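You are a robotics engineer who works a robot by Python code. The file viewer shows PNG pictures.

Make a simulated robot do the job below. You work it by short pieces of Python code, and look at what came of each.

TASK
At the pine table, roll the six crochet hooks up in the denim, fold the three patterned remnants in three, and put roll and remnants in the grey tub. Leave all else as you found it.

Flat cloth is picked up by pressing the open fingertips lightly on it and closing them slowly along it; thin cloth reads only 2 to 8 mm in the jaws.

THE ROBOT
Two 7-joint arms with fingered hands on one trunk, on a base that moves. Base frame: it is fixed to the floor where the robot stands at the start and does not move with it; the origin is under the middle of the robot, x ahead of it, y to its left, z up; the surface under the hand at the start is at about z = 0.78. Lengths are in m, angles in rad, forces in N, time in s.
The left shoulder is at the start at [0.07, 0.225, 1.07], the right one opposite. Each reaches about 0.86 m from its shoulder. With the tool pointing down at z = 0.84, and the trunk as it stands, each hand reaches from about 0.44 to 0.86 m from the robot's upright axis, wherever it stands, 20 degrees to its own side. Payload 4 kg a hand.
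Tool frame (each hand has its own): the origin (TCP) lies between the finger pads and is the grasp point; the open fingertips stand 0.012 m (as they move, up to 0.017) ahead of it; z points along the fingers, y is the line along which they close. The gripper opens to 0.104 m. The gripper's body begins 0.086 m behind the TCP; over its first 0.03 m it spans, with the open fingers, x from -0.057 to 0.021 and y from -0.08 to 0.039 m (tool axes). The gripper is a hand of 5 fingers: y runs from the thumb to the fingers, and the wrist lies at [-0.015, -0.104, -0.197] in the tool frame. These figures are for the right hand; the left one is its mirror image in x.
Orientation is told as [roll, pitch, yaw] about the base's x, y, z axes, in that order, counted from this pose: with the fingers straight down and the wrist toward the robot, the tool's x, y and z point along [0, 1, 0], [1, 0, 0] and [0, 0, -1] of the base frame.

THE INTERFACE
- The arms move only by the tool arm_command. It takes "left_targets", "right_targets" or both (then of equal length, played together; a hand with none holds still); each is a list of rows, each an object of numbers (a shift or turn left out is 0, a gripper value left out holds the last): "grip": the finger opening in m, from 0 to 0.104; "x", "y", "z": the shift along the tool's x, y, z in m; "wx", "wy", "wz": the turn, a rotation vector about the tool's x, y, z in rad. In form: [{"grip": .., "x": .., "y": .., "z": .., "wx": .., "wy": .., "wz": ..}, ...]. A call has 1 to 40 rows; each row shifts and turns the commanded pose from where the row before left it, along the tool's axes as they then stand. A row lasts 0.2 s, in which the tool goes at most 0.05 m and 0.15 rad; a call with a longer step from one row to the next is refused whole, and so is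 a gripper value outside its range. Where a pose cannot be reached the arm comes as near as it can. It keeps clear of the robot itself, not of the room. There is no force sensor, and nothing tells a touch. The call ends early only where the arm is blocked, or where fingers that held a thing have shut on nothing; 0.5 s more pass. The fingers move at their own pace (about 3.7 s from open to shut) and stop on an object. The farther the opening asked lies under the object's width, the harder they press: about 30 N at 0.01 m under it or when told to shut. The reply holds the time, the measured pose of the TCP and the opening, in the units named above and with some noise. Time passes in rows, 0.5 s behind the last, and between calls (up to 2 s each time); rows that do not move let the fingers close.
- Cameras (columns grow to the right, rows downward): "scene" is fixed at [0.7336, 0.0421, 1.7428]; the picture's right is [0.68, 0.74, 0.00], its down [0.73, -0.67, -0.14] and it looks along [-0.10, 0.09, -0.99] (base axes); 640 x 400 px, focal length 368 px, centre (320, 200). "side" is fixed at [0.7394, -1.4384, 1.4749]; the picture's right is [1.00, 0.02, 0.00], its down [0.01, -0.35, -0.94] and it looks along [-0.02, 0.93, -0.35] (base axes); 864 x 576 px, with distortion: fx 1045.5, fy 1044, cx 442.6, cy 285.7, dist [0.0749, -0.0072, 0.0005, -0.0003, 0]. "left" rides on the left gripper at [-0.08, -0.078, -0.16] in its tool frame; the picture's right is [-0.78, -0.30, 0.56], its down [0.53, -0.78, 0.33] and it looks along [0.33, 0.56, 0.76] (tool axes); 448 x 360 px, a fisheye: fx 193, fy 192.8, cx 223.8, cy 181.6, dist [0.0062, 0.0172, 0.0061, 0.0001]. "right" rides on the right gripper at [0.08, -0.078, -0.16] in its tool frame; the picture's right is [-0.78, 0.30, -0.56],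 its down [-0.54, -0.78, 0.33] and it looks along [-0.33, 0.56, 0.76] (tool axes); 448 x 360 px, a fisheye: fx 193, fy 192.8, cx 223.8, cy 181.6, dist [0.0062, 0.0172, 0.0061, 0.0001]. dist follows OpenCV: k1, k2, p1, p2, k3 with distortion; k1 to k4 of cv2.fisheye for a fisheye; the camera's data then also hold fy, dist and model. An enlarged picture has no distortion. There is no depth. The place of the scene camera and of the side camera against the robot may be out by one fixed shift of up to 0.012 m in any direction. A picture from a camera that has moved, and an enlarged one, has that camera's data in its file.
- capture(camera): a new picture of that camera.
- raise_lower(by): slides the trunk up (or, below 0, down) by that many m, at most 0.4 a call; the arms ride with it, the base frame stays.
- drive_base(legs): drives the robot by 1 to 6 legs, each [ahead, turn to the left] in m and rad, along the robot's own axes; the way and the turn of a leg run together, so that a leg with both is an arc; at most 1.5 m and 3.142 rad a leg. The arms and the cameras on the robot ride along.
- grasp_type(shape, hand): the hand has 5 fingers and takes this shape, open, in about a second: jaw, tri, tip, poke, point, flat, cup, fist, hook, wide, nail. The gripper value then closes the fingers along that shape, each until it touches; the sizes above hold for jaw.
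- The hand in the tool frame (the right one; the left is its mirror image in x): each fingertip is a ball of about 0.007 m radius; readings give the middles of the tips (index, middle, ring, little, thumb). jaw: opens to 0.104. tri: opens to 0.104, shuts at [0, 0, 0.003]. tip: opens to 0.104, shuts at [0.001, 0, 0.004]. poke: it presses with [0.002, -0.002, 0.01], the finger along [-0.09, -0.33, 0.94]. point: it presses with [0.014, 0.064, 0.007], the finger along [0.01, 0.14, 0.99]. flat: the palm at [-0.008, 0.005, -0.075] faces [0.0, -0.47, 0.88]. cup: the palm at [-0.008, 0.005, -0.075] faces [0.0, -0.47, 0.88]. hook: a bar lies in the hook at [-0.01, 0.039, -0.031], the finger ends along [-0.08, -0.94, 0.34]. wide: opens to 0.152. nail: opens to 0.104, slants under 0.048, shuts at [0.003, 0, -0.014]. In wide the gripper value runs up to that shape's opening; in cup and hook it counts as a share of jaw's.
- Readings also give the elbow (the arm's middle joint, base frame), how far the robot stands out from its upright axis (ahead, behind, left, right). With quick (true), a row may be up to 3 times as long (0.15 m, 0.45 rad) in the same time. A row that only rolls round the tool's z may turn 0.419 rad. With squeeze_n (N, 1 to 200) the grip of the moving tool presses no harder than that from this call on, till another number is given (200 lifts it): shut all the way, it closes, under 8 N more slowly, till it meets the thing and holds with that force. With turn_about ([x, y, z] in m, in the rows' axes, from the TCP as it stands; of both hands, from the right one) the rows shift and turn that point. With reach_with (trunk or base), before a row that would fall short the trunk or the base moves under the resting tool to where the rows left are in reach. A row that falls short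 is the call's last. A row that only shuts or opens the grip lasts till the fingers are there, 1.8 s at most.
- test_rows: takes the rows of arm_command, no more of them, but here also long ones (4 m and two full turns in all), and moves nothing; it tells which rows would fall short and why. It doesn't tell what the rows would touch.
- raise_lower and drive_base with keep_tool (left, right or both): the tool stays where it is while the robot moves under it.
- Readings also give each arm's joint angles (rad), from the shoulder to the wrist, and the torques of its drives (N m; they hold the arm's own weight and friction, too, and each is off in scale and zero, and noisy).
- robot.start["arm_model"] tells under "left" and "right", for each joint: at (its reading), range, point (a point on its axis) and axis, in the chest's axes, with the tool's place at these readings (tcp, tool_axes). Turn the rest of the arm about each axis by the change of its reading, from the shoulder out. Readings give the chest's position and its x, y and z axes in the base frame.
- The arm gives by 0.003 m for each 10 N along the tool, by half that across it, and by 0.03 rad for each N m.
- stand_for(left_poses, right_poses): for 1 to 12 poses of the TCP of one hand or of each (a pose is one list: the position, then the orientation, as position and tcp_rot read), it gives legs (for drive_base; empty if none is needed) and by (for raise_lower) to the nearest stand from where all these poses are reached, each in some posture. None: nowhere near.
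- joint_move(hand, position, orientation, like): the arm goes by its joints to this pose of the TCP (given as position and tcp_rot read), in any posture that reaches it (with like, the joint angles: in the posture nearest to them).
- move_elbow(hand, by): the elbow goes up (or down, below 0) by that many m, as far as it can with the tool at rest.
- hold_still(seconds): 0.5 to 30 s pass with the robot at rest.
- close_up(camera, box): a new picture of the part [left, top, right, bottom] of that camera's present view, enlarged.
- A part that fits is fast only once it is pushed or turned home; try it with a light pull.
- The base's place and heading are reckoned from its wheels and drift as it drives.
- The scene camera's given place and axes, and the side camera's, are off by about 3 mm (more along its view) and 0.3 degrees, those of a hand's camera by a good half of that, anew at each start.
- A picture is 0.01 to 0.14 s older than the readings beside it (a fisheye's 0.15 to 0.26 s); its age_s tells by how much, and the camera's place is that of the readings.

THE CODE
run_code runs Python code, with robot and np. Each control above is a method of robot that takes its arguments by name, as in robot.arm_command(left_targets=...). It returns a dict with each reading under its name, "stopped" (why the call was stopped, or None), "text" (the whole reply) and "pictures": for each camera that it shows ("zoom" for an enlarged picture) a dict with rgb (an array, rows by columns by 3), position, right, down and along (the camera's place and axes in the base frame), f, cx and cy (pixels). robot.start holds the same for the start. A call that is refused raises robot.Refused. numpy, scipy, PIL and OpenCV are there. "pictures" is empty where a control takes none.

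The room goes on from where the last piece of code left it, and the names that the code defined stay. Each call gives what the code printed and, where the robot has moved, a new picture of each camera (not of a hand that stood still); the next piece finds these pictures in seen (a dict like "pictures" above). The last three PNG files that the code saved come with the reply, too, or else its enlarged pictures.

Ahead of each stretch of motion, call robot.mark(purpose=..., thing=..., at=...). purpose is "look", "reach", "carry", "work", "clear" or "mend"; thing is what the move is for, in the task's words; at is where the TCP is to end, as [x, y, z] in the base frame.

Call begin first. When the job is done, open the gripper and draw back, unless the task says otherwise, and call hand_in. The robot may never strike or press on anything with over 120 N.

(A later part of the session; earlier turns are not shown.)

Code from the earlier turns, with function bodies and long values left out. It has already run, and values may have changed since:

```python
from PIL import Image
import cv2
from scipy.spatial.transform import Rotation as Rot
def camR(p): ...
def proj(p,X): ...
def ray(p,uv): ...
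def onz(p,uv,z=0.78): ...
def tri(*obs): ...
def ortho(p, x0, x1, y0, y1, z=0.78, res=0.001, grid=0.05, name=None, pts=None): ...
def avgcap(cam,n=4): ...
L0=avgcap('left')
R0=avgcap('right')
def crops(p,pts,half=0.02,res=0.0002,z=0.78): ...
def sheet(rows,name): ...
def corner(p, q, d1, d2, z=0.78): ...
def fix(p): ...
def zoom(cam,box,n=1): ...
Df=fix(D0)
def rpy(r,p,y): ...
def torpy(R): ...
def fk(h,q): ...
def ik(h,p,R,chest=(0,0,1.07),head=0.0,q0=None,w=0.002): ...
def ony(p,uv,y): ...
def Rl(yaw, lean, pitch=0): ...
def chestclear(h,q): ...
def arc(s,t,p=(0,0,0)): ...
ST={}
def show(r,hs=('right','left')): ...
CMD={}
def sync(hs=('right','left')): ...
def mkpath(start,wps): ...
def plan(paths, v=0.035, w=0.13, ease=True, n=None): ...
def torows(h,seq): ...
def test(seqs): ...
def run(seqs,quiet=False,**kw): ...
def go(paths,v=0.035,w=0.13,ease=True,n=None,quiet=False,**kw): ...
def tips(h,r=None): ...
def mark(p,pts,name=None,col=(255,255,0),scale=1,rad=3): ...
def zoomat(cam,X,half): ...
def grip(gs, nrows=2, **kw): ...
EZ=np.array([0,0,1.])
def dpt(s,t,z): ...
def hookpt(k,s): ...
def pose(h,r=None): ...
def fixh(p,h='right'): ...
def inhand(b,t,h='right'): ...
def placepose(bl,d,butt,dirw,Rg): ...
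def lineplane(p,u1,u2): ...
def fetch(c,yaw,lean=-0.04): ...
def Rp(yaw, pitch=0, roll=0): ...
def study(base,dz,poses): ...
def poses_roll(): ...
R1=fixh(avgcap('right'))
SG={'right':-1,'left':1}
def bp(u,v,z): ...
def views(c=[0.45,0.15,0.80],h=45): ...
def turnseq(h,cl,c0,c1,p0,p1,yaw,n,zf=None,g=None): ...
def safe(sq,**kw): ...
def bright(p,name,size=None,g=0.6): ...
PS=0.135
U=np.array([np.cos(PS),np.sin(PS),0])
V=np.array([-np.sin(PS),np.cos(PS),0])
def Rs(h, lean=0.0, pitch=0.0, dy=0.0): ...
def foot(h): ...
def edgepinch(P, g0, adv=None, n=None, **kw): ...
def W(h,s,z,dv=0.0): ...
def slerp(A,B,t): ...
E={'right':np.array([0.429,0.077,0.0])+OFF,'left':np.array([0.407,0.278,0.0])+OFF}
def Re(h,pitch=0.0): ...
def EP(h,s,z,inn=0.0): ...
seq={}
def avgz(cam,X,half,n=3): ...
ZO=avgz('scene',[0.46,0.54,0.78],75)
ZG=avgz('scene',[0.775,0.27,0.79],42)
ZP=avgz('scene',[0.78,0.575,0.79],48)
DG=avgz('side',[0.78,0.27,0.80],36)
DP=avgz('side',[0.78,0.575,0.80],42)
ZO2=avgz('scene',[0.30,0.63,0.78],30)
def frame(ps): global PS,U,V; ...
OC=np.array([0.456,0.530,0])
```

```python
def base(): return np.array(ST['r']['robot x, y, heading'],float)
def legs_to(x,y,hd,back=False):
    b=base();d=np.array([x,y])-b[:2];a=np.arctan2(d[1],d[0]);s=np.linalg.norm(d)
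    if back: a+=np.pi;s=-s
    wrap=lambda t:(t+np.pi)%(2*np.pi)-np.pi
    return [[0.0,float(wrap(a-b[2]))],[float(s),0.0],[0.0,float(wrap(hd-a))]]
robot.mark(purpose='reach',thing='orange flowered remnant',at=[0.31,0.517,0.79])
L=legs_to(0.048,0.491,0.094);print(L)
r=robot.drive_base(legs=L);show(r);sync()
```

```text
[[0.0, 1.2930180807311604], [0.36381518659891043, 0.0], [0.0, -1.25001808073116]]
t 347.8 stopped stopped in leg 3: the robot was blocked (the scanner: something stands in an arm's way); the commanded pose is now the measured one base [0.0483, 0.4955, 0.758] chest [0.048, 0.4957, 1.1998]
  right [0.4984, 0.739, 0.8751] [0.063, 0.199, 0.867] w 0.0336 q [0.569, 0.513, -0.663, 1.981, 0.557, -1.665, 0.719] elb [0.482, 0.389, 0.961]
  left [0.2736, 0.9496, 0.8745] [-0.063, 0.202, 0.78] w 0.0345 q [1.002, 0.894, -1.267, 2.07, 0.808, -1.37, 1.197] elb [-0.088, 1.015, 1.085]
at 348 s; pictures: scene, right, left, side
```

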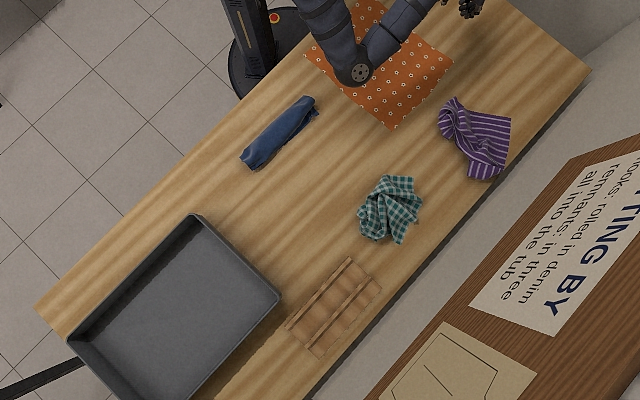

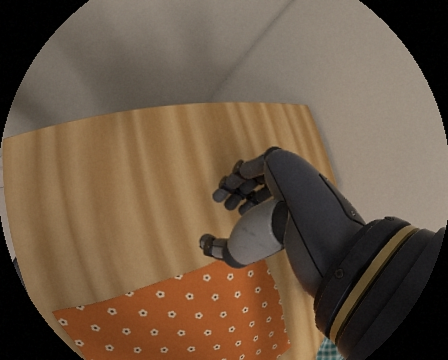

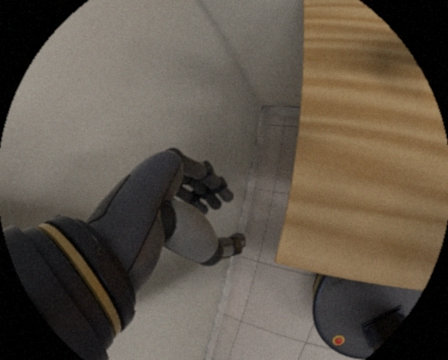

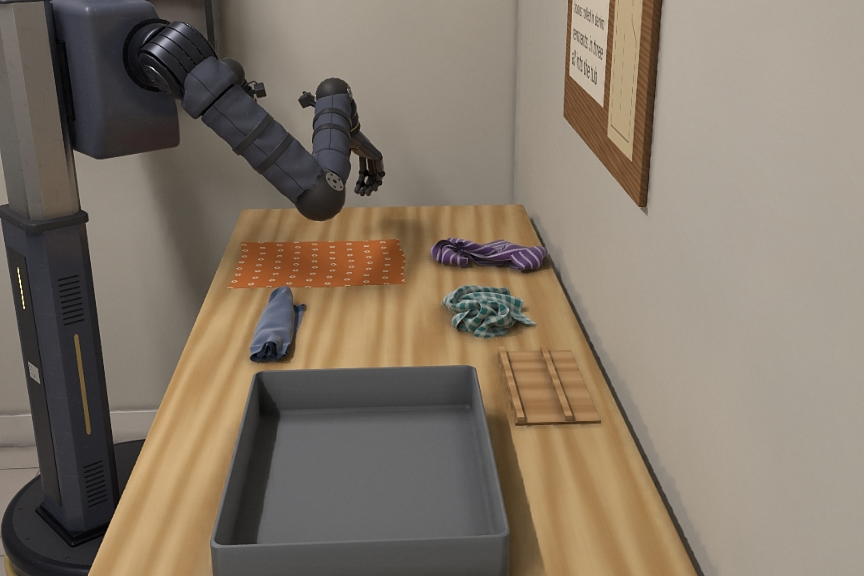

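```python
print(ST['r']['text'][:1500])
zs=zoom('side',[100,0,340,160]);Image.fromarray(zs['rgb']).save('a.png')
cl=robot.capture(camera='left')['pictures']['left'];cr=robot.capture(camera='right')['pictures']['right']
sheet([[bright(cl,None,(896,720)),bright(cr,None,(896,720))]],'b.png')
sheet([[bright(Df,None),bright(R1,None,(717,576))],[bright(L0,None,(717,576)),bright(R0,None,(717,576))]],'c.png')
```

```text
clock: 347.8
left_position: [0.2736, 0.9496, 0.8745]
left_tcp_rot: [-0.063, 0.202, 0.78]
left_width: 0.0345
left_shape: jaw
left_fingertips: [[-0.0062, 0.0244, 0.004], [0.0103, 0.0237, 0.0039], [0.0272, 0.0247, 0.0003], [0.0419, 0.0258, -0.0111], [0.0, -0.0256, 0.003]]
left_joint angles: [1.002, 0.894, -1.267, 2.07, 0.808, -1.37, 1.197]
left_joint torques: [12.95, 3.59, 4.81, 1.39, -0.48, 0.26, 0.01]
left_elbow: [-0.088, 1.015, 1.085]
right_position: [0.4984, 0.739, 0.8751]
right_tcp_rot: [0.063, 0.199, 0.867]
right_width: 0.0336
right_shape: jaw
right_fingertips: [[0.006, 0.0243, 0.0042], [-0.011, 0.0236, 0.0038], [-0.026, 0.0243, -0.0002], [-0.0434, 0.0273, -0.0129], [0.0007, -0.0249, 0.0029]]
right_joint angles: [0.569, 0.513, -0.663, 1.981, 0.557, -1.665, 0.719]
right_joint torques: [12.44, 3.26, 3.75, 5.81, -0.43, 0.16, 0.05]
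right_elbow: [0.482, 0.389, 0.961]
trunk travel left (down, up): [-0.695, 0.245]
robot x, y, heading: [0.0483, 0.4955, 0.758]
stands out: [0.56, 0.27, 0.54, 0.45]
chest position: [0.048, 0.4957, 1.1998]
chest axes: [[0.7251, 0.6886, -0.0002], [-0.6886, 0.7251, 0.0], [0.0001, 0.0001, 1.0]]
stopped in leg 3: the robot was blocked (the scanner: something stands in an arm's way); the commanded pose is now the measured one
at 348 s; pictures: a.png, b.png, c.png
```

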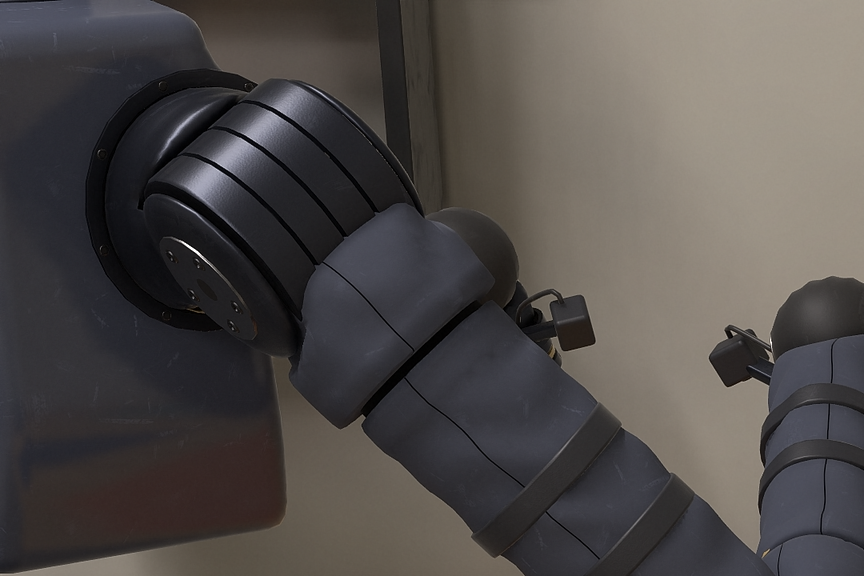

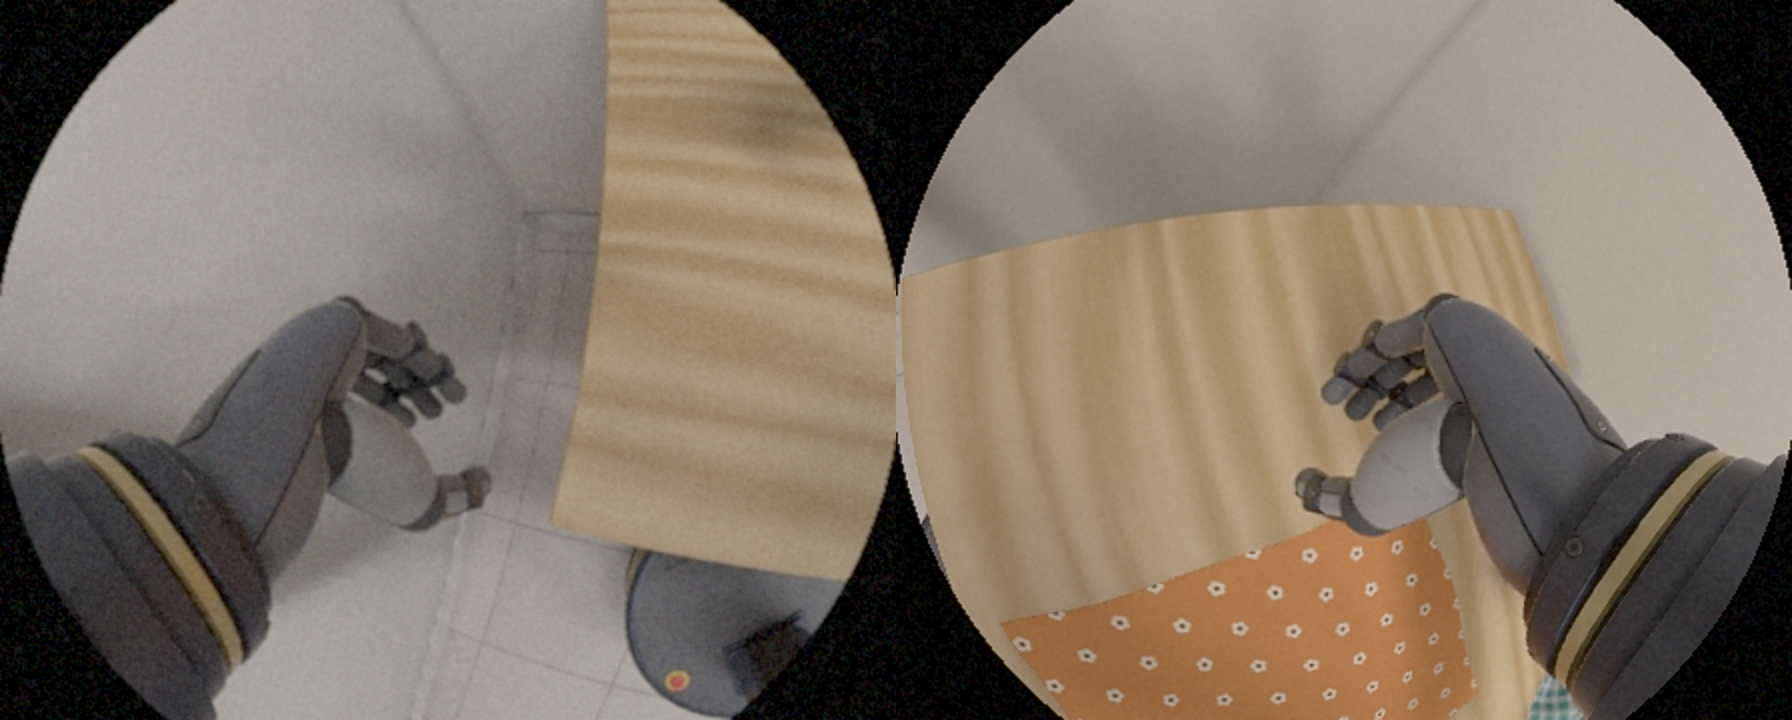

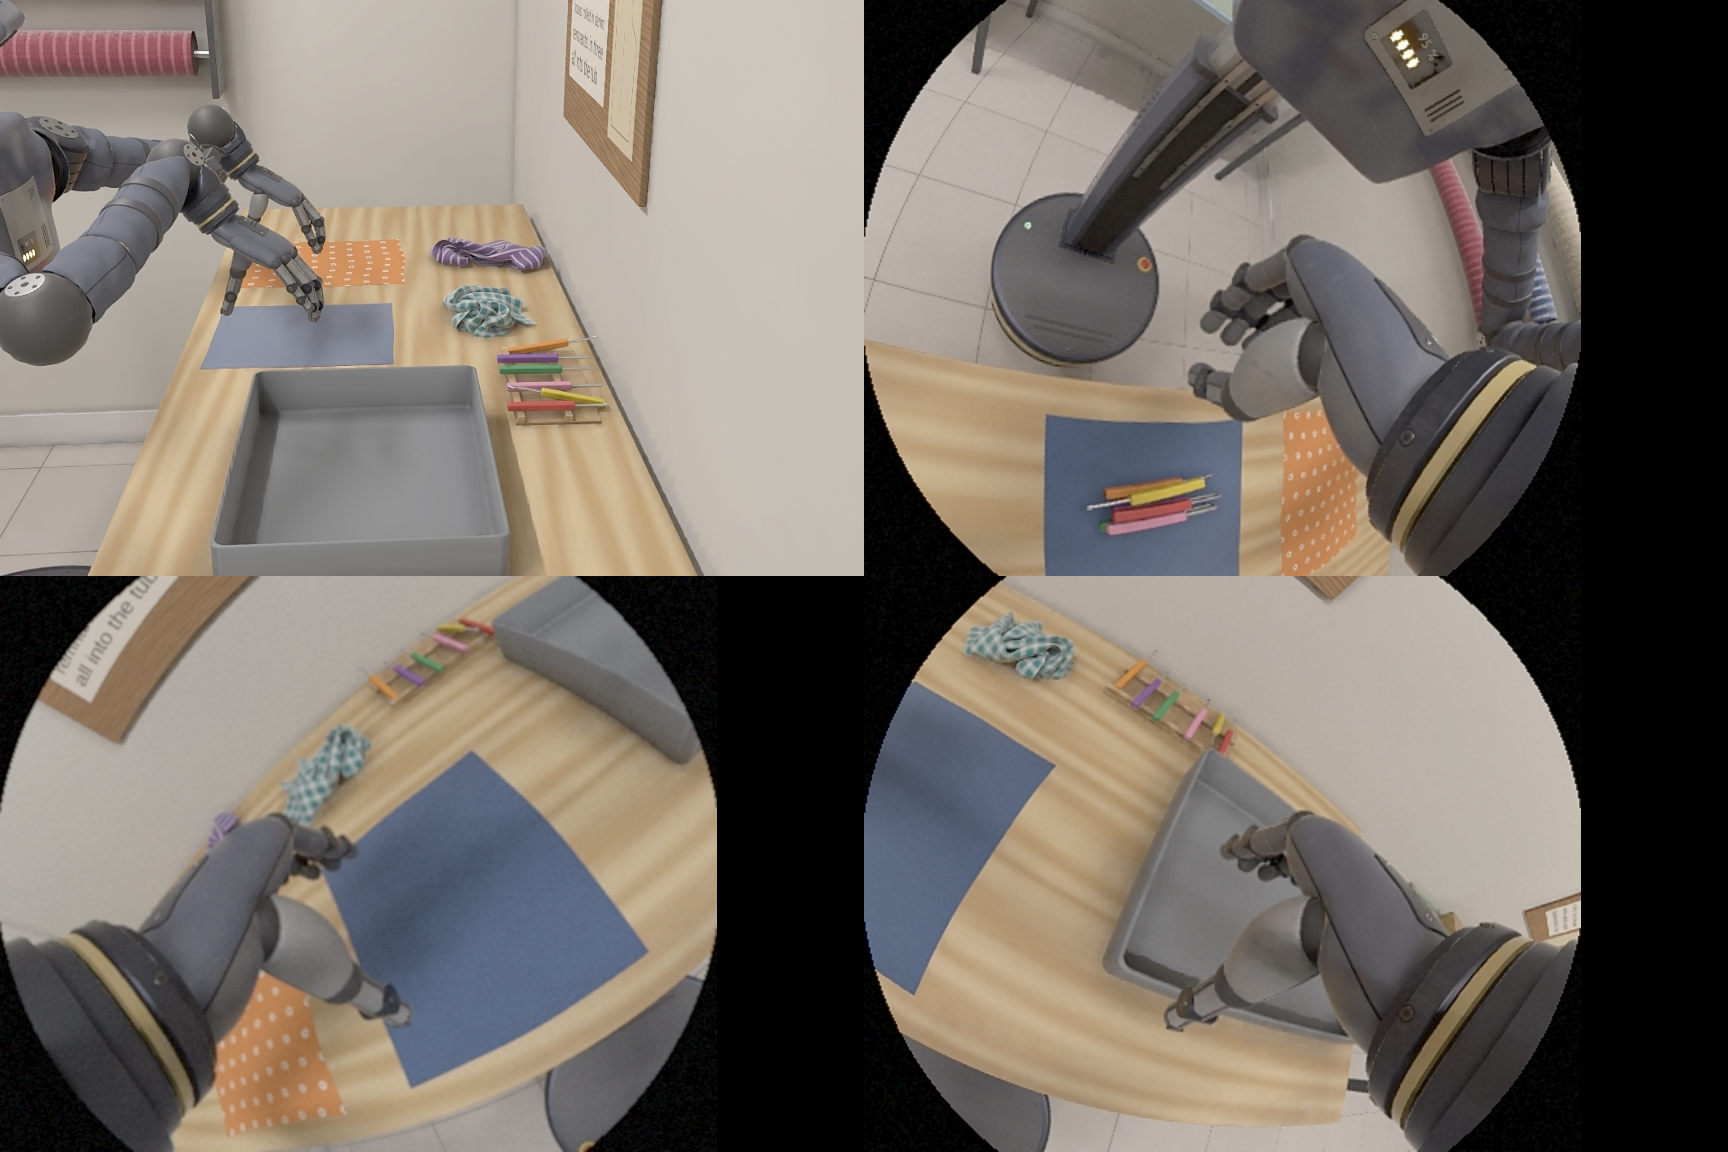

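```python
for uv in [(0,445),(130,447)]: print('side floor',onz(Df,uv,0.0).round(3))
for uv in [(245,240),(228,315),(222,355),(262,126)]: print('left floor',onz(cl,uv,0.0).round(3))
for y in [1.05,1.10,1.15]:
    out=[]
    for uv in [(190,53),(190,76),(215,98),(0,54)]:
        o,d=ray(Df,uv);out.append((o+d*(y-o[1])/d[1]).round(3))
    print(y,out)
# red roll axis from the right hand's old picture
sc=448/717
A=[ray(R1,((u-864)*sc,v*sc)) for u,v in [(1440,165),(1470,260)]]
n1=np.cross(A[0][1],A[1][1]);o1=A[0][0]
B=[ray(Df,uv) for uv in [(0,54),(190,53)]]
for o,d in B:
    t=((o1-o)@n1)/(d@n1);print('roll axis',(o+d*t).round(3))
```

```text
side floor [-0.556  1.179  0.   ]
side floor [-0.191  1.169  0.   ]
left floor [0.088 1.198 0.   ]
left floor [-0.407  1.141  0.   ]
left floor [-0.735  1.073  0.   ]
left floor [0.781 1.296 0.   ]
1.05 [array([0.103, 1.05 , 1.115]), array([0.098, 1.05 , 1.062]), array([0.153, 1.05 , 1.011]), array([-0.336,  1.05 ,  1.107])]
1.1 [array([0.09 , 1.1  , 1.108]), array([0.085, 1.1  , 1.054]), array([0.141, 1.1  , 1.002]), array([-0.358,  1.1  ,  1.1  ])]
1.15 [array([0.077, 1.15 , 1.101]), array([0.072, 1.15 , 1.045]), array([0.129, 1.15 , 0.992]), array([-0.38 ,  1.15 ,  1.092])]
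roll axis [-0.385  1.163  1.091]
roll axis [0.013 1.4   1.064]
at 348 s; pictures: none, as the robot has not moved
```

```python
def elb(h,q,b,cz):
    e=fk(h,q)[2][3];return Rot.from_euler('z',b[2]).apply(e)+[b[0],b[1],cz]
print(elb('left',ST['r']['left_joint angles'],base(),1.2))
PO=[('near',-0.147,0.79,0),('top',-0.055,0.89,0.4),('end1',0.04,0.825,0.9),('far',0.145,0.79,0),('top2',0.055,0.89,-0.45),('end2',-0.04,0.82,-1.0)]
for b in [(0.06,0.43,0.12),(0.06,0.41,0.18)]:
    print(b)
    for h in ('left','right'):
        q=np.array(ST['r'][h+'_joint angles'])
        for nm,s,z,l in PO:
            q,e,er=ik(h,OC+U*s+V*SG[h]*0.105+EZ*z,Rs(h,l),chest=(b[0],b[1],1.2),head=b[2],q0=q)
            print('  ',h,nm,q.round(2),round(e,3),round(chestclear(h,q),2),elb(h,q,b,1.2).round(3))
b=tuple(base())
for L in [[(-0.13,-0.12),(0.11,-0.5)],[(-0.12,0.0),(0.0,-0.64),(0.10,0)]]:
    p=b
    for s,t in L: p=arc(s,t,p)
    print(L,np.round(p,3))
```

```text
[-0.0864  1.0156  1.0858]
(0.06, 0.43, 0.12)
   left near [ 0.79  1.22 -1.58  2.29  1.23 -0.65 -0.63] 0.0 0.18 [0.159 0.974 1.106]
   left top [ 1.05  0.99 -1.35  1.92  1.96 -1.22 -0.73] 0.0 0.3 [0.242 0.947 1.107]
   left end1 [ 1.04  0.43 -1.36  0.79  2.15 -1.76 -0.98] 0.0 0.27 [0.354 0.812 1.048]
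   left far [ 1.    0.63 -1.27  1.24  1.78 -1.09 -1.24] 0.0 0.3 [0.315 0.869 1.055]
   left top2 [ 0.84  1.08 -1.15  2.12  1.27 -0.78 -0.82] 0.0 0.26 [0.202 0.958 1.092]
   left end2 [-0.45  0.89 -0.42  2.29  0.37 -0.31 -1.08] 0.0 0.17 [-0.004  0.903  1.   ]
   right near [ 0.31  0.77 -1.09  2.3   0.83 -1.08 -0.35] 0.0 0.13 [0.267 0.009 0.967]
   right top [ 0.67  0.6  -0.87  1.94  1.55 -1.46 -0.37] 0.0 0.24 [0.36  0.065 0.987]
   right end1 [ 0.85  0.22 -0.87  0.86  1.73 -1.79 -0.74] 0.0 0.23 [0.413 0.19  0.994]
   right far [ 0.78  0.37 -0.87  1.28  1.31 -1.25 -1.  ] 0.0 0.24 [0.396 0.138 0.986]
   right top2 [ 0.52  0.59 -0.77  2.14  0.85 -1.21 -0.66] 0.0 0.2 [0.327 0.061 0.963]
   right end2 [-0.28  0.57 -0.73  2.29 -0.11 -0.59 -0.85] 0.0 0.12 [0.113 0.04  0.923]
(0.06, 0.41, 0.18)
   left near [ 0.73  1.2  -1.47  2.24  1.35 -0.72 -0.78] 0.0 0.2 [0.128 0.956 1.098]
   left top [ 1.03  0.94 -1.3   1.85  1.96 -1.3  -0.77] 0.0 0.3 [0.224 0.927 1.097]
   left end1 [ 1.06  0.32 -1.33  0.62  2.08 -1.85 -1.06] 0.0 0.26 [0.35  0.777 1.048]
   left far [ 1.    0.55 -1.22  1.14  1.76 -1.16 -1.31] 0.0 0.29 [0.305 0.843 1.049]
   left top2 [ 0.84  1.02 -1.11  2.05  1.35 -0.82 -0.94] 0.0 0.27 [0.182 0.938 1.081]
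   left end2 [-0.35  0.95 -0.48  2.26  0.53 -0.28 -1.17] 0.0 0.18 [-0.009  0.894  1.007]
   right near [ 0.31  0.77 -1.11  2.31  0.77 -1.07 -0.26] 0.0 0.13 [0.292 0.004 0.965]
   right top [ 0.65  0.62 -0.86  1.97  1.53 -1.42 -0.32] 0.0 0.24 [0.376 0.056 0.987]
   right end1 [ 0.81  0.26 -0.84  0.92  1.74 -1.75 -0.69] 0.0 0.23 [0.421 0.175 0.988]
   right far [ 0.75  0.41 -0.86  1.32  1.3  -1.22 -0.95] 0.0 0.25 [0.407 0.125 0.984]
   right top2 [ 0.5   0.61 -0.76  2.16  0.8  -1.22 -0.6 ] 0.0 0.2 [0.345 0.053 0.962]
   right end2 [-0.28  0.56 -0.76  2.29 -0.24 -0.63 -0.73] 0.0 0.12 [0.134 0.029 0.92 ]
[(-0.13, -0.12), (0.11, -0.5)] [0.05  0.453 0.138]
[(-0.12, 0.0), (0.0, -0.64), (0.1, 0)] [0.06  0.425 0.118]
at 348 s; pictures: none, as the robot has not moved
```

```python
robot.mark(purpose='mend',thing='orange flowered remnant',at=[0.31,0.517,0.79])
r=robot.drive_base(legs=[[-0.12,0.0],[0.0,-0.64],[0.10,0.0]]);show(r);sync()
```

```text
t 351.9 stopped None base [0.0605, 0.423, 0.104] chest [0.0616, 0.4244, 1.1997]
  right [0.5661, 0.3407, 0.8745] [0.063, 0.201, 0.208] w 0.0336 q [0.569, 0.513, -0.661, 1.981, 0.557, -1.665, 0.719] elb [0.338, 0.074, 0.961]
  left [0.5175, 0.6449, 0.8736] [-0.063, 0.204, 0.122] w 0.0345 q [1.0, 0.894, -1.267, 2.07, 0.808, -1.37, 1.197] elb [0.271, 0.918, 1.085]
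at 352 s; pictures: scene, right, left, side
```

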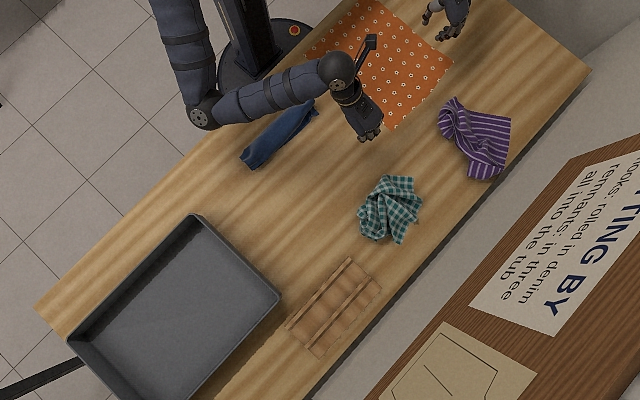

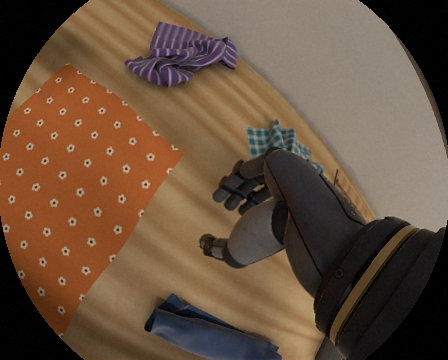

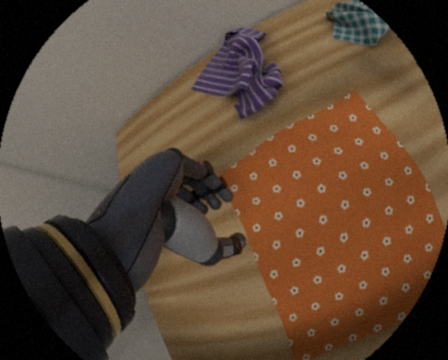

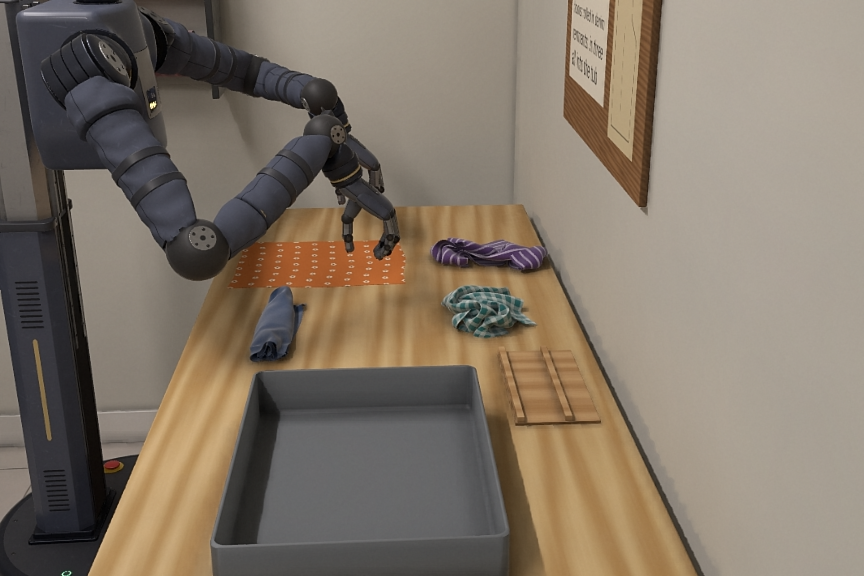

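```python
from scipy import ndimage as ndi
def flowers(p,box,res=0.0005,z=0.781):
    I=np.array(ortho(p,*box,z=z,res=res,grid=0)).astype(float)
    ratio=cv2.GaussianBlur(I[...,2],(0,0),1.0)/(cv2.GaussianBlur(I[...,0],(0,0),1.0)+1)
    org=(ratio<0.36)&(I[...,0]>50)
    wh=ndi.binary_fill_holes(~org&(ratio>0.55))
    lab,n=ndi.label(~org);out=[]
    for i,sl in enumerate(ndi.find_objects(lab)):
        m=lab[sl]==i+1;a=m.sum()*res**2
        if 5e-5<a<3e-4 and max(m.shape)*res<0.022:
            c=ndi.center_of_mass(m);out.append([box[1]-(c[0]+sl[0].start)*res,box[3]-(c[1]+sl[1].start)*res])
    return np.array(out)
def fit2(A,B,t0=(0,0)):
    t=np.array(t0,float);th=0;c=A.mean(0)
    for it in range(8):
        R_=np.array([[np.cos(th),-np.sin(th)],[np.sin(th),np.cos(th)]]);Aa=(A-c)@R_.T+c+t
        d=np.linalg.norm(Aa[:,None]-B[None],axis=2);j=d.argmin(1);ok=d.min(1)<(0.016 if it<3 else 0.006)
        a=A[ok]-c;b=B[j[ok]]-c;am,bm=a.mean(0),b.mean(0);H=(a-am).T@(b-bm)
        th=np.arctan2(H[0,1]-H[1,0],H[0,0]+H[1,1]);R_=np.array([[np.cos(th),-np.sin(th)],[np.sin(th),np.cos(th)]]);t=bm-R_@am
    return t.round(4),round(th,4),int(ok.sum()),d.min(1)[ok].mean().round(4),c.round(3)
box=(0.26,0.66,0.36,0.70)
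FS=flowers(ZO,box);print(len(FS))
zr=fixh(zoomat('right',[0.52,0.50,0.78],100));zl=zoomat('left',[0.50,0.54,0.78],110)
for nm,p in [('r',zr),('l',zl)]:
    F=flowers(p,box);print(nm,len(F),fit2(FS,F,(0.004,-0.002)))
sheet([[ortho(zl,0.26,0.68,0.34,0.72,z=0.781,res=0.0005,grid=0.02),ortho(zr,0.26,0.68,0.34,0.72,z=0.781,res=0.0005,grid=0.02)]],'a.png')
```

```text
48
r 46 (array([0.0011, 0.0034]), np.float64(0.0015), 38, np.float64(0.0011), array([0.475, 0.544]))
l 54 (array([0.0017, 0.002 ]), np.float64(0.003), 47, np.float64(0.0002), array([0.475, 0.544]))
at 352 s; pictures: a.png
```

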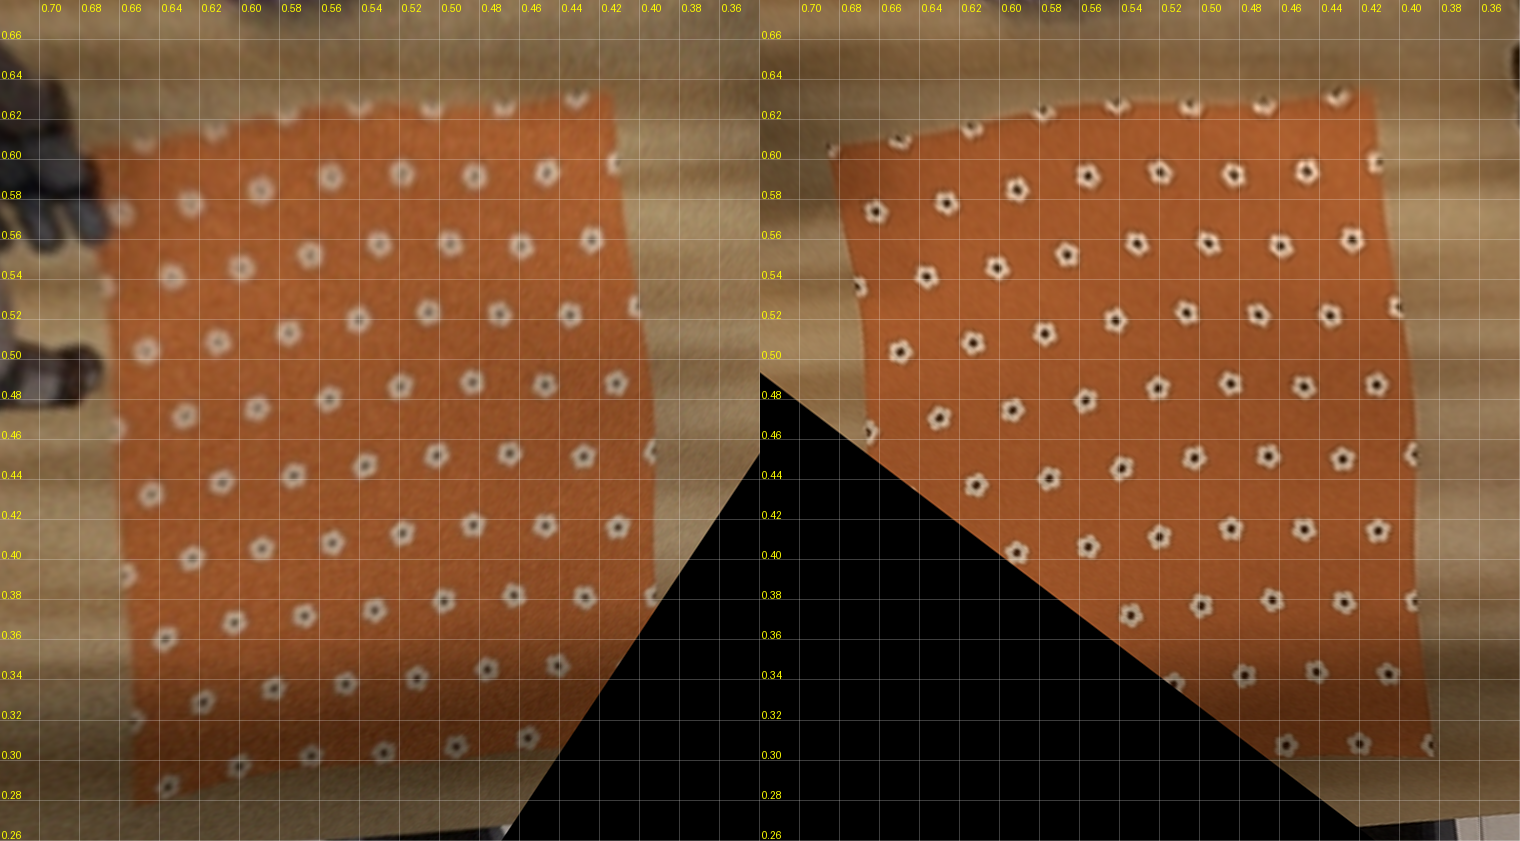

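```python
OFF=np.array([0.0015,0.0025,0])
PIT={'right':-0.015,'left':-0.004}
PF={'right':np.array([0.613,0.4285,0]),'left':np.array([0.588,0.662,0])}
robot.mark(purpose='reach',thing='orange flowered remnant',at=[0.60,0.545,0.789])
paths={}
for h in PF:
    R1_=Rs(h,0,PIT[h]);p0,R0_=CMD[h]
    paths[h]=[((p0+PF[h]+EZ*0.85)/2+EZ*0.005,slerp(R0_,R1_,0.6),0.036),(PF[h]+EZ*0.812,R1_,0.036)]
r=safe(plan(paths,v=0.03,w=0.14),squeeze_n=25)
def feet(c=None,half=50,sc=1.5,name='b.png'):
    out=[]
    for h in ('left','right'):
        z=zoomat(h,pose(h)[0]*[1,1,0]+EZ*0.785 if c is None else c[h],half);z=fixh(z,h)
        out.append(mark(z,foot(h),scale=sc));ST['z'+h]=z
    sheet([out],name)
feet()
```

```text
t 355.0 stopped None chest z 1.2002
  right [0.612, 0.4282, 0.8136] [0.0, -0.014, 1.67] err [-1.  -0.3  1.6] [-0.001 -0.     0.005] w 0.036 elb [0.393, 0.132, 0.987] q [ 0.78  0.35 -0.81  1.3   1.3  -1.31 -1.  ]
  left [0.5866, 0.6612, 0.8129] [0.003, -0.009, -1.475] err [-1.4 -0.8  0.9] [-0.005 -0.003  0.002] w 0.036 elb [0.307, 0.881, 1.066] q [ 1.    0.73 -1.23  1.31  1.8  -1.12 -1.23]
at 355 s; pictures: scene, right, left, side, b.png
```

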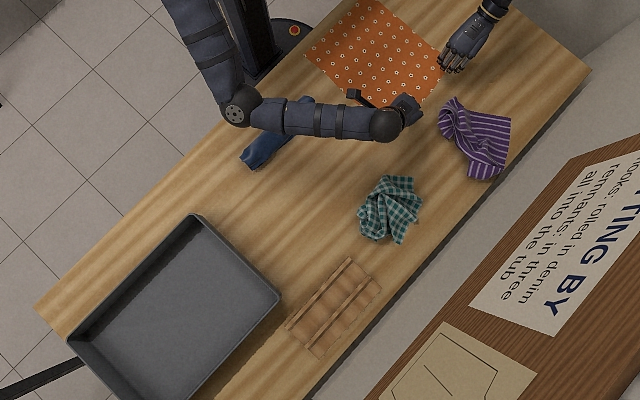

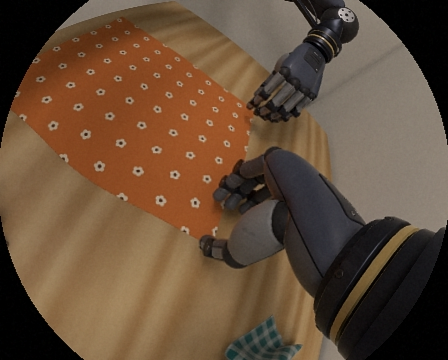

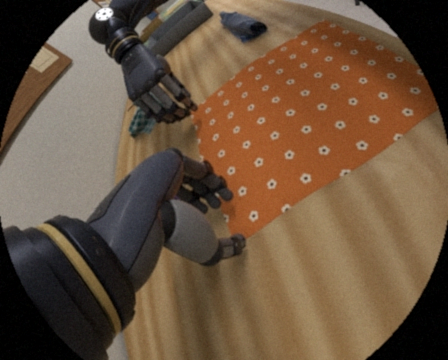

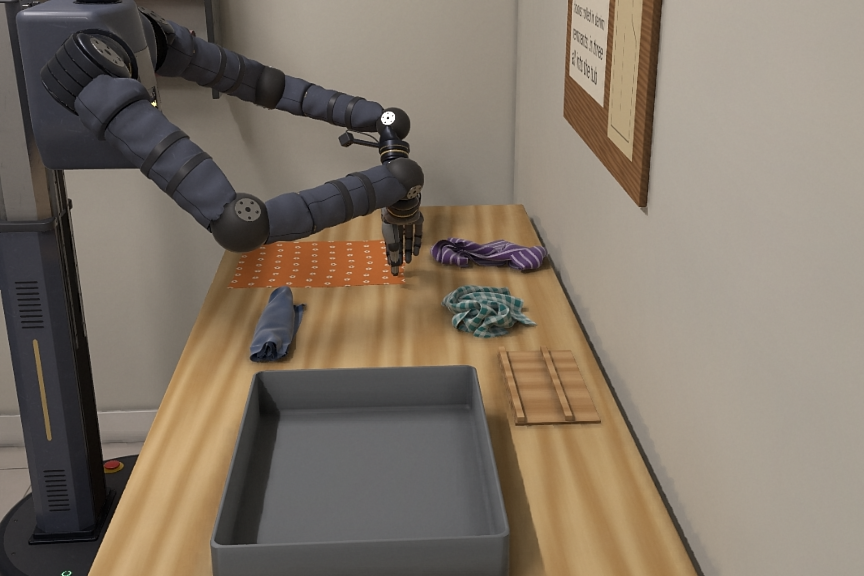

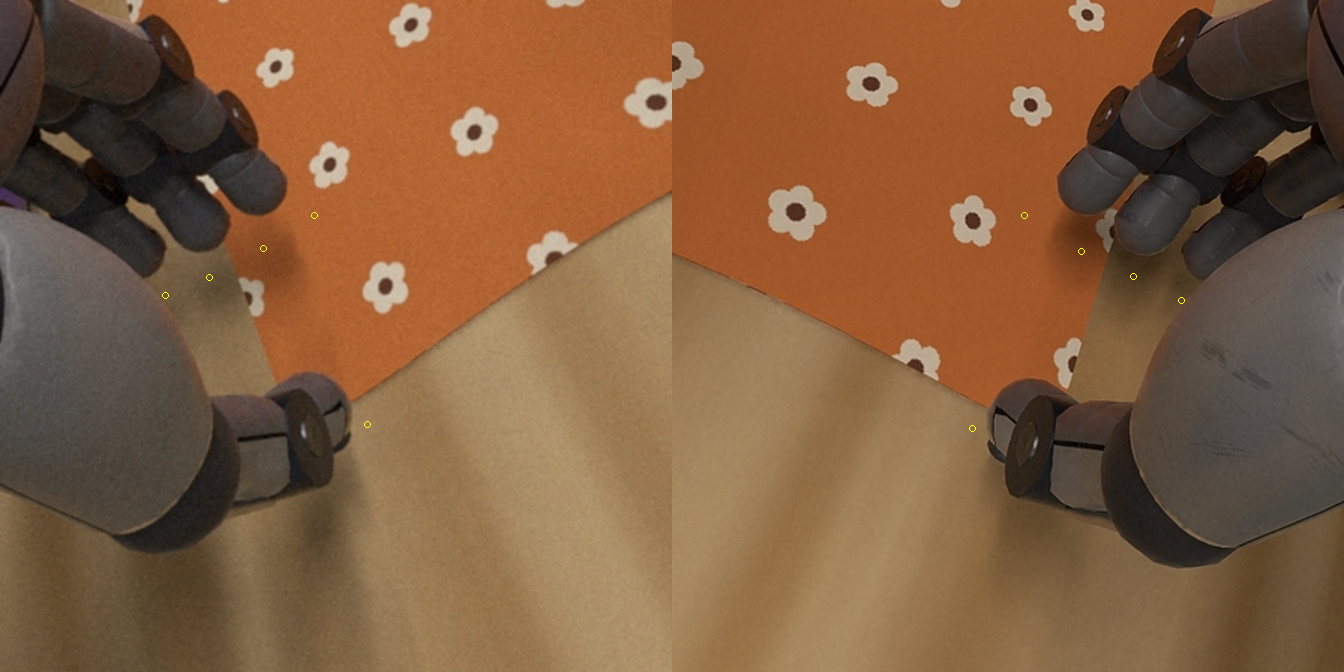

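```python
r=safe(plan({h:[(PF[h]+EZ*0.797,Rs(h,0,PIT[h]),0.036),(PF[h]+EZ*0.789,Rs(h,0,PIT[h]),0.036)] for h in PF},v=[0.01,0.004]))
r=edgepinch(PF,0.036,squeeze_n=25)
def look2(half=45,name='b.png',sc=1.5):
    out=[]
    for h in ('left','right'):
        z=fixh(zoomat(h,pose(h)[0]-EZ*0.008,half),h);ST['z'+h]=z;out.append(mark(z,[],scale=sc))
    sheet([out],name)
look2()
zs=zoomat('side',[0.60,0.50,0.80],40);Image.fromarray(zs['rgb']).save('c.png')
```

```text
t 356.1 stopped None chest z 1.2003
  right [0.612, 0.4283, 0.7925] [-0.003, -0.014, 1.67] err [-1.  -0.2  3.5] [-0.001 -0.003  0.005] w 0.0362 elb [0.389, 0.136, 0.981] q [ 0.76  0.33 -0.82  1.25  1.29 -1.28 -1.05]
  left [0.5869, 0.6613, 0.7922] [0.005, -0.009, -1.473] err [-1.1 -0.7  3.2] [-0.004 -0.005  0.004] w 0.036 elb [0.307, 0.875, 1.056] q [ 0.97  0.7  -1.23  1.26  1.79 -1.1  -1.27]
t 358.4 stopped None chest z 1.2005
  right [0.6102, 0.4468, 0.7931] [-0.005, -0.016, 1.67] err [-1.1  0.4  4.1] [ 0.001 -0.005  0.005] w 0.0 elb [0.392, 0.149, 0.981] q [ 0.77  0.3  -0.83  1.24  1.27 -1.27 -1.02]
  left [0.5884, 0.6428, 0.7922] [0.007, -0.007, -1.475] err [-1.3 -1.3  3.2] [-0.002 -0.007  0.002] w 0.0 elb [0.3141, 0.869, 1.058] q [ 0.99  0.68 -1.26  1.27  1.79 -1.07 -1.23]
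right index-thumb 0.0093 middle-thumb 0.0143 [[0.0069, 0.001, 0.004], [-0.0113, 0.0022, 0.0052], [0.0005, -0.0057, 0.0038]]
left index-thumb 0.0096 middle-thumb 0.0082 [[-0.006, -0.001, 0.0033], [0.0115, -0.0006, 0.0036], [0.0035, -0.0019, 0.0021]]
at 359 s; pictures: scene, right, left, side, b.png, c.png
```

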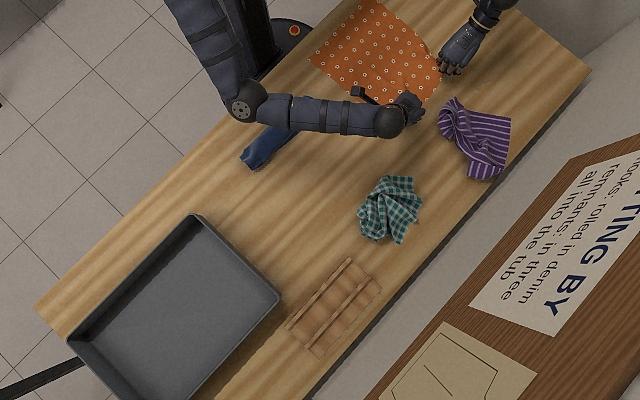

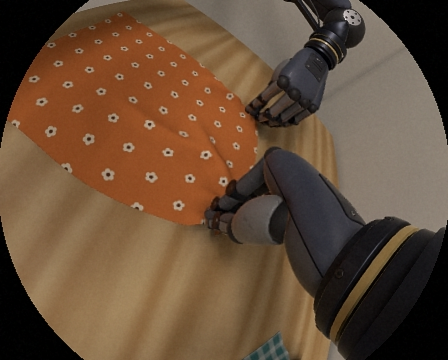

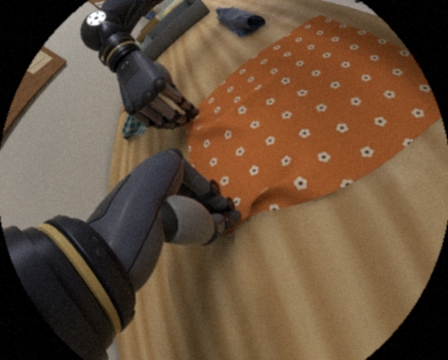

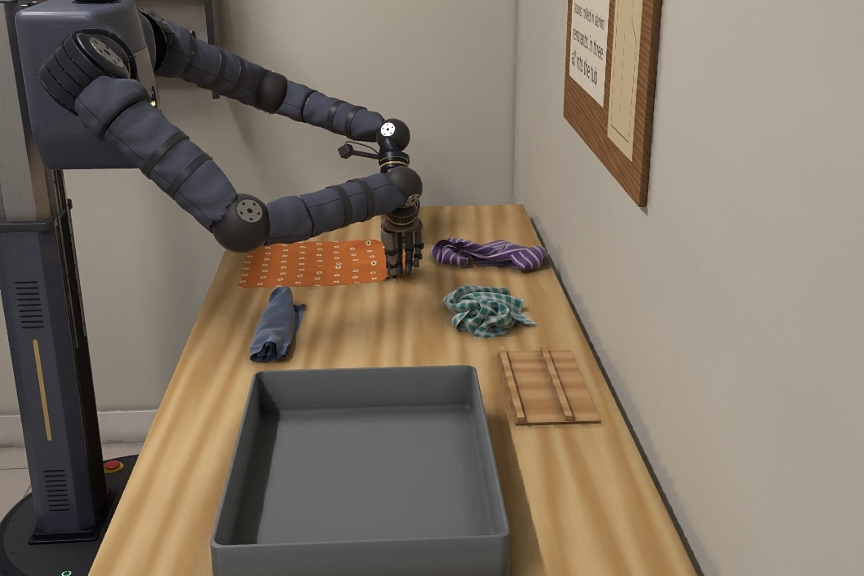

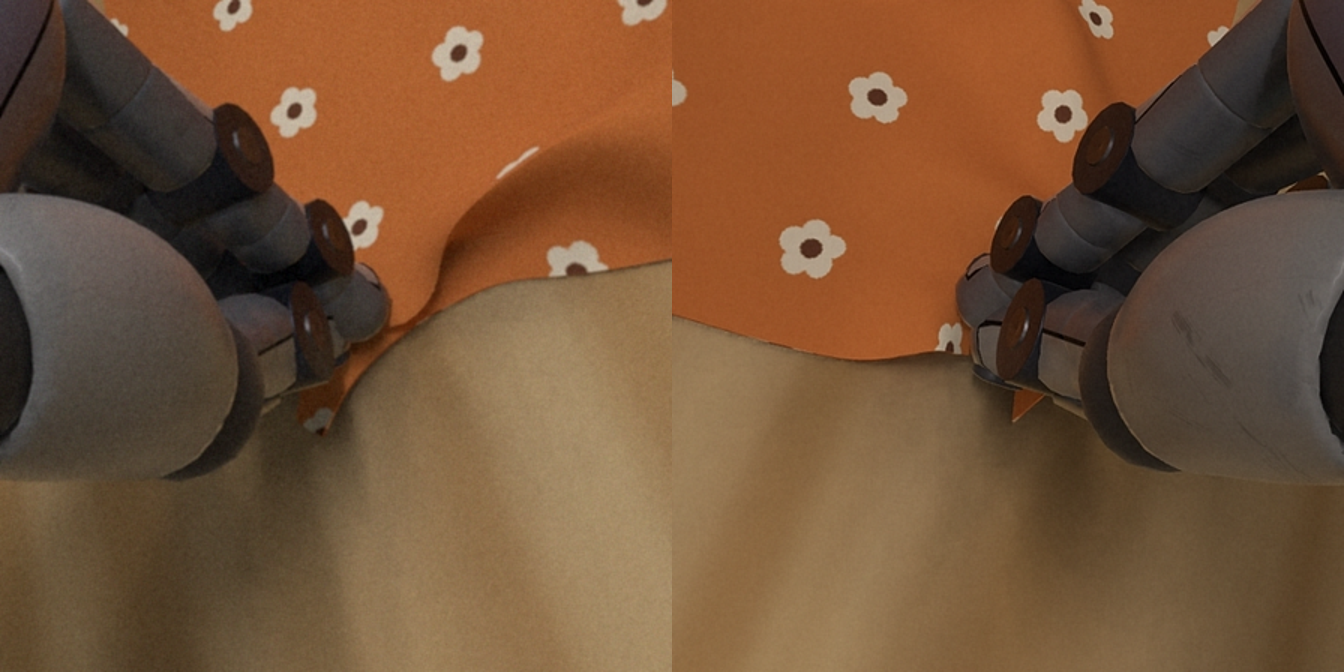

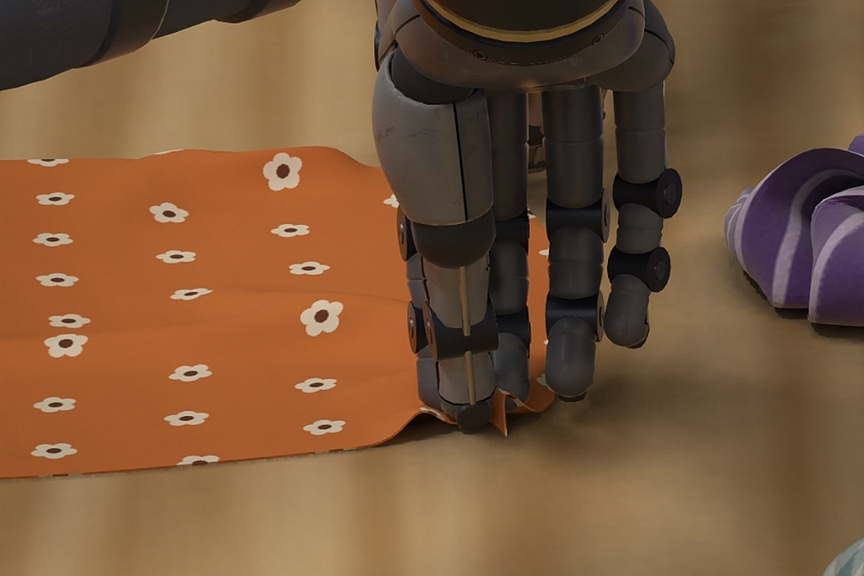

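```python
Q={h:pose(h)[0]*[1,1,0] for h in PF}
robot.mark(purpose='work',thing='orange flowered remnant',at=[0.42,0.53,0.82])
r=safe(plan({h:[(Q[h]-U*0.001+EZ*0.800,Rs(h,0,PIT[h]),0.0),(Q[h]-U*0.010+EZ*0.826,Rs(h,-0.08,PIT[h]),0.0)] for h in PF},v=[0.006,0.012]))
def gaps():
    for h in CMD:
        T=np.array(ST['r'][h+'_fingertips']);print(h,'i-t',np.linalg.norm(T[0]-T[4]).round(4),'m-t',np.linalg.norm(T[1]-T[4]).round(4),'w',ST['r'][h+'_width'])
gaps();look2(60)
zs=zoomat('side',[0.57,0.50,0.81],45);Image.fromarray(zs['rgb']).save('c.png')
```

```text
t 360.5 stopped None chest z 1.2005
  right [0.5989, 0.4453, 0.8272] [-0.075, -0.016, 1.669] err [-1.3 -0.6  1.2] [0.001 0.005 0.003] w 0.0 elb [0.386, 0.127, 0.981] q [ 0.75  0.36 -0.82  1.44  1.23 -1.28 -0.92]
  left [0.5776, 0.6416, 0.8276] [0.087, -0.003, -1.471] err [-0.8 -0.3  1.6] [ 0.002 -0.007  0.006] w 0.0 elb [0.296, 0.894, 1.073] q [ 1.    0.78 -1.25  1.48  1.72 -1.02 -1.12]
right i-t 0.0086 m-t 0.0114 w 0.0
left i-t 0.0111 m-t 0.0112 w 0.0
at 361 s; pictures: scene, right, left, side, b.png, c.png
```

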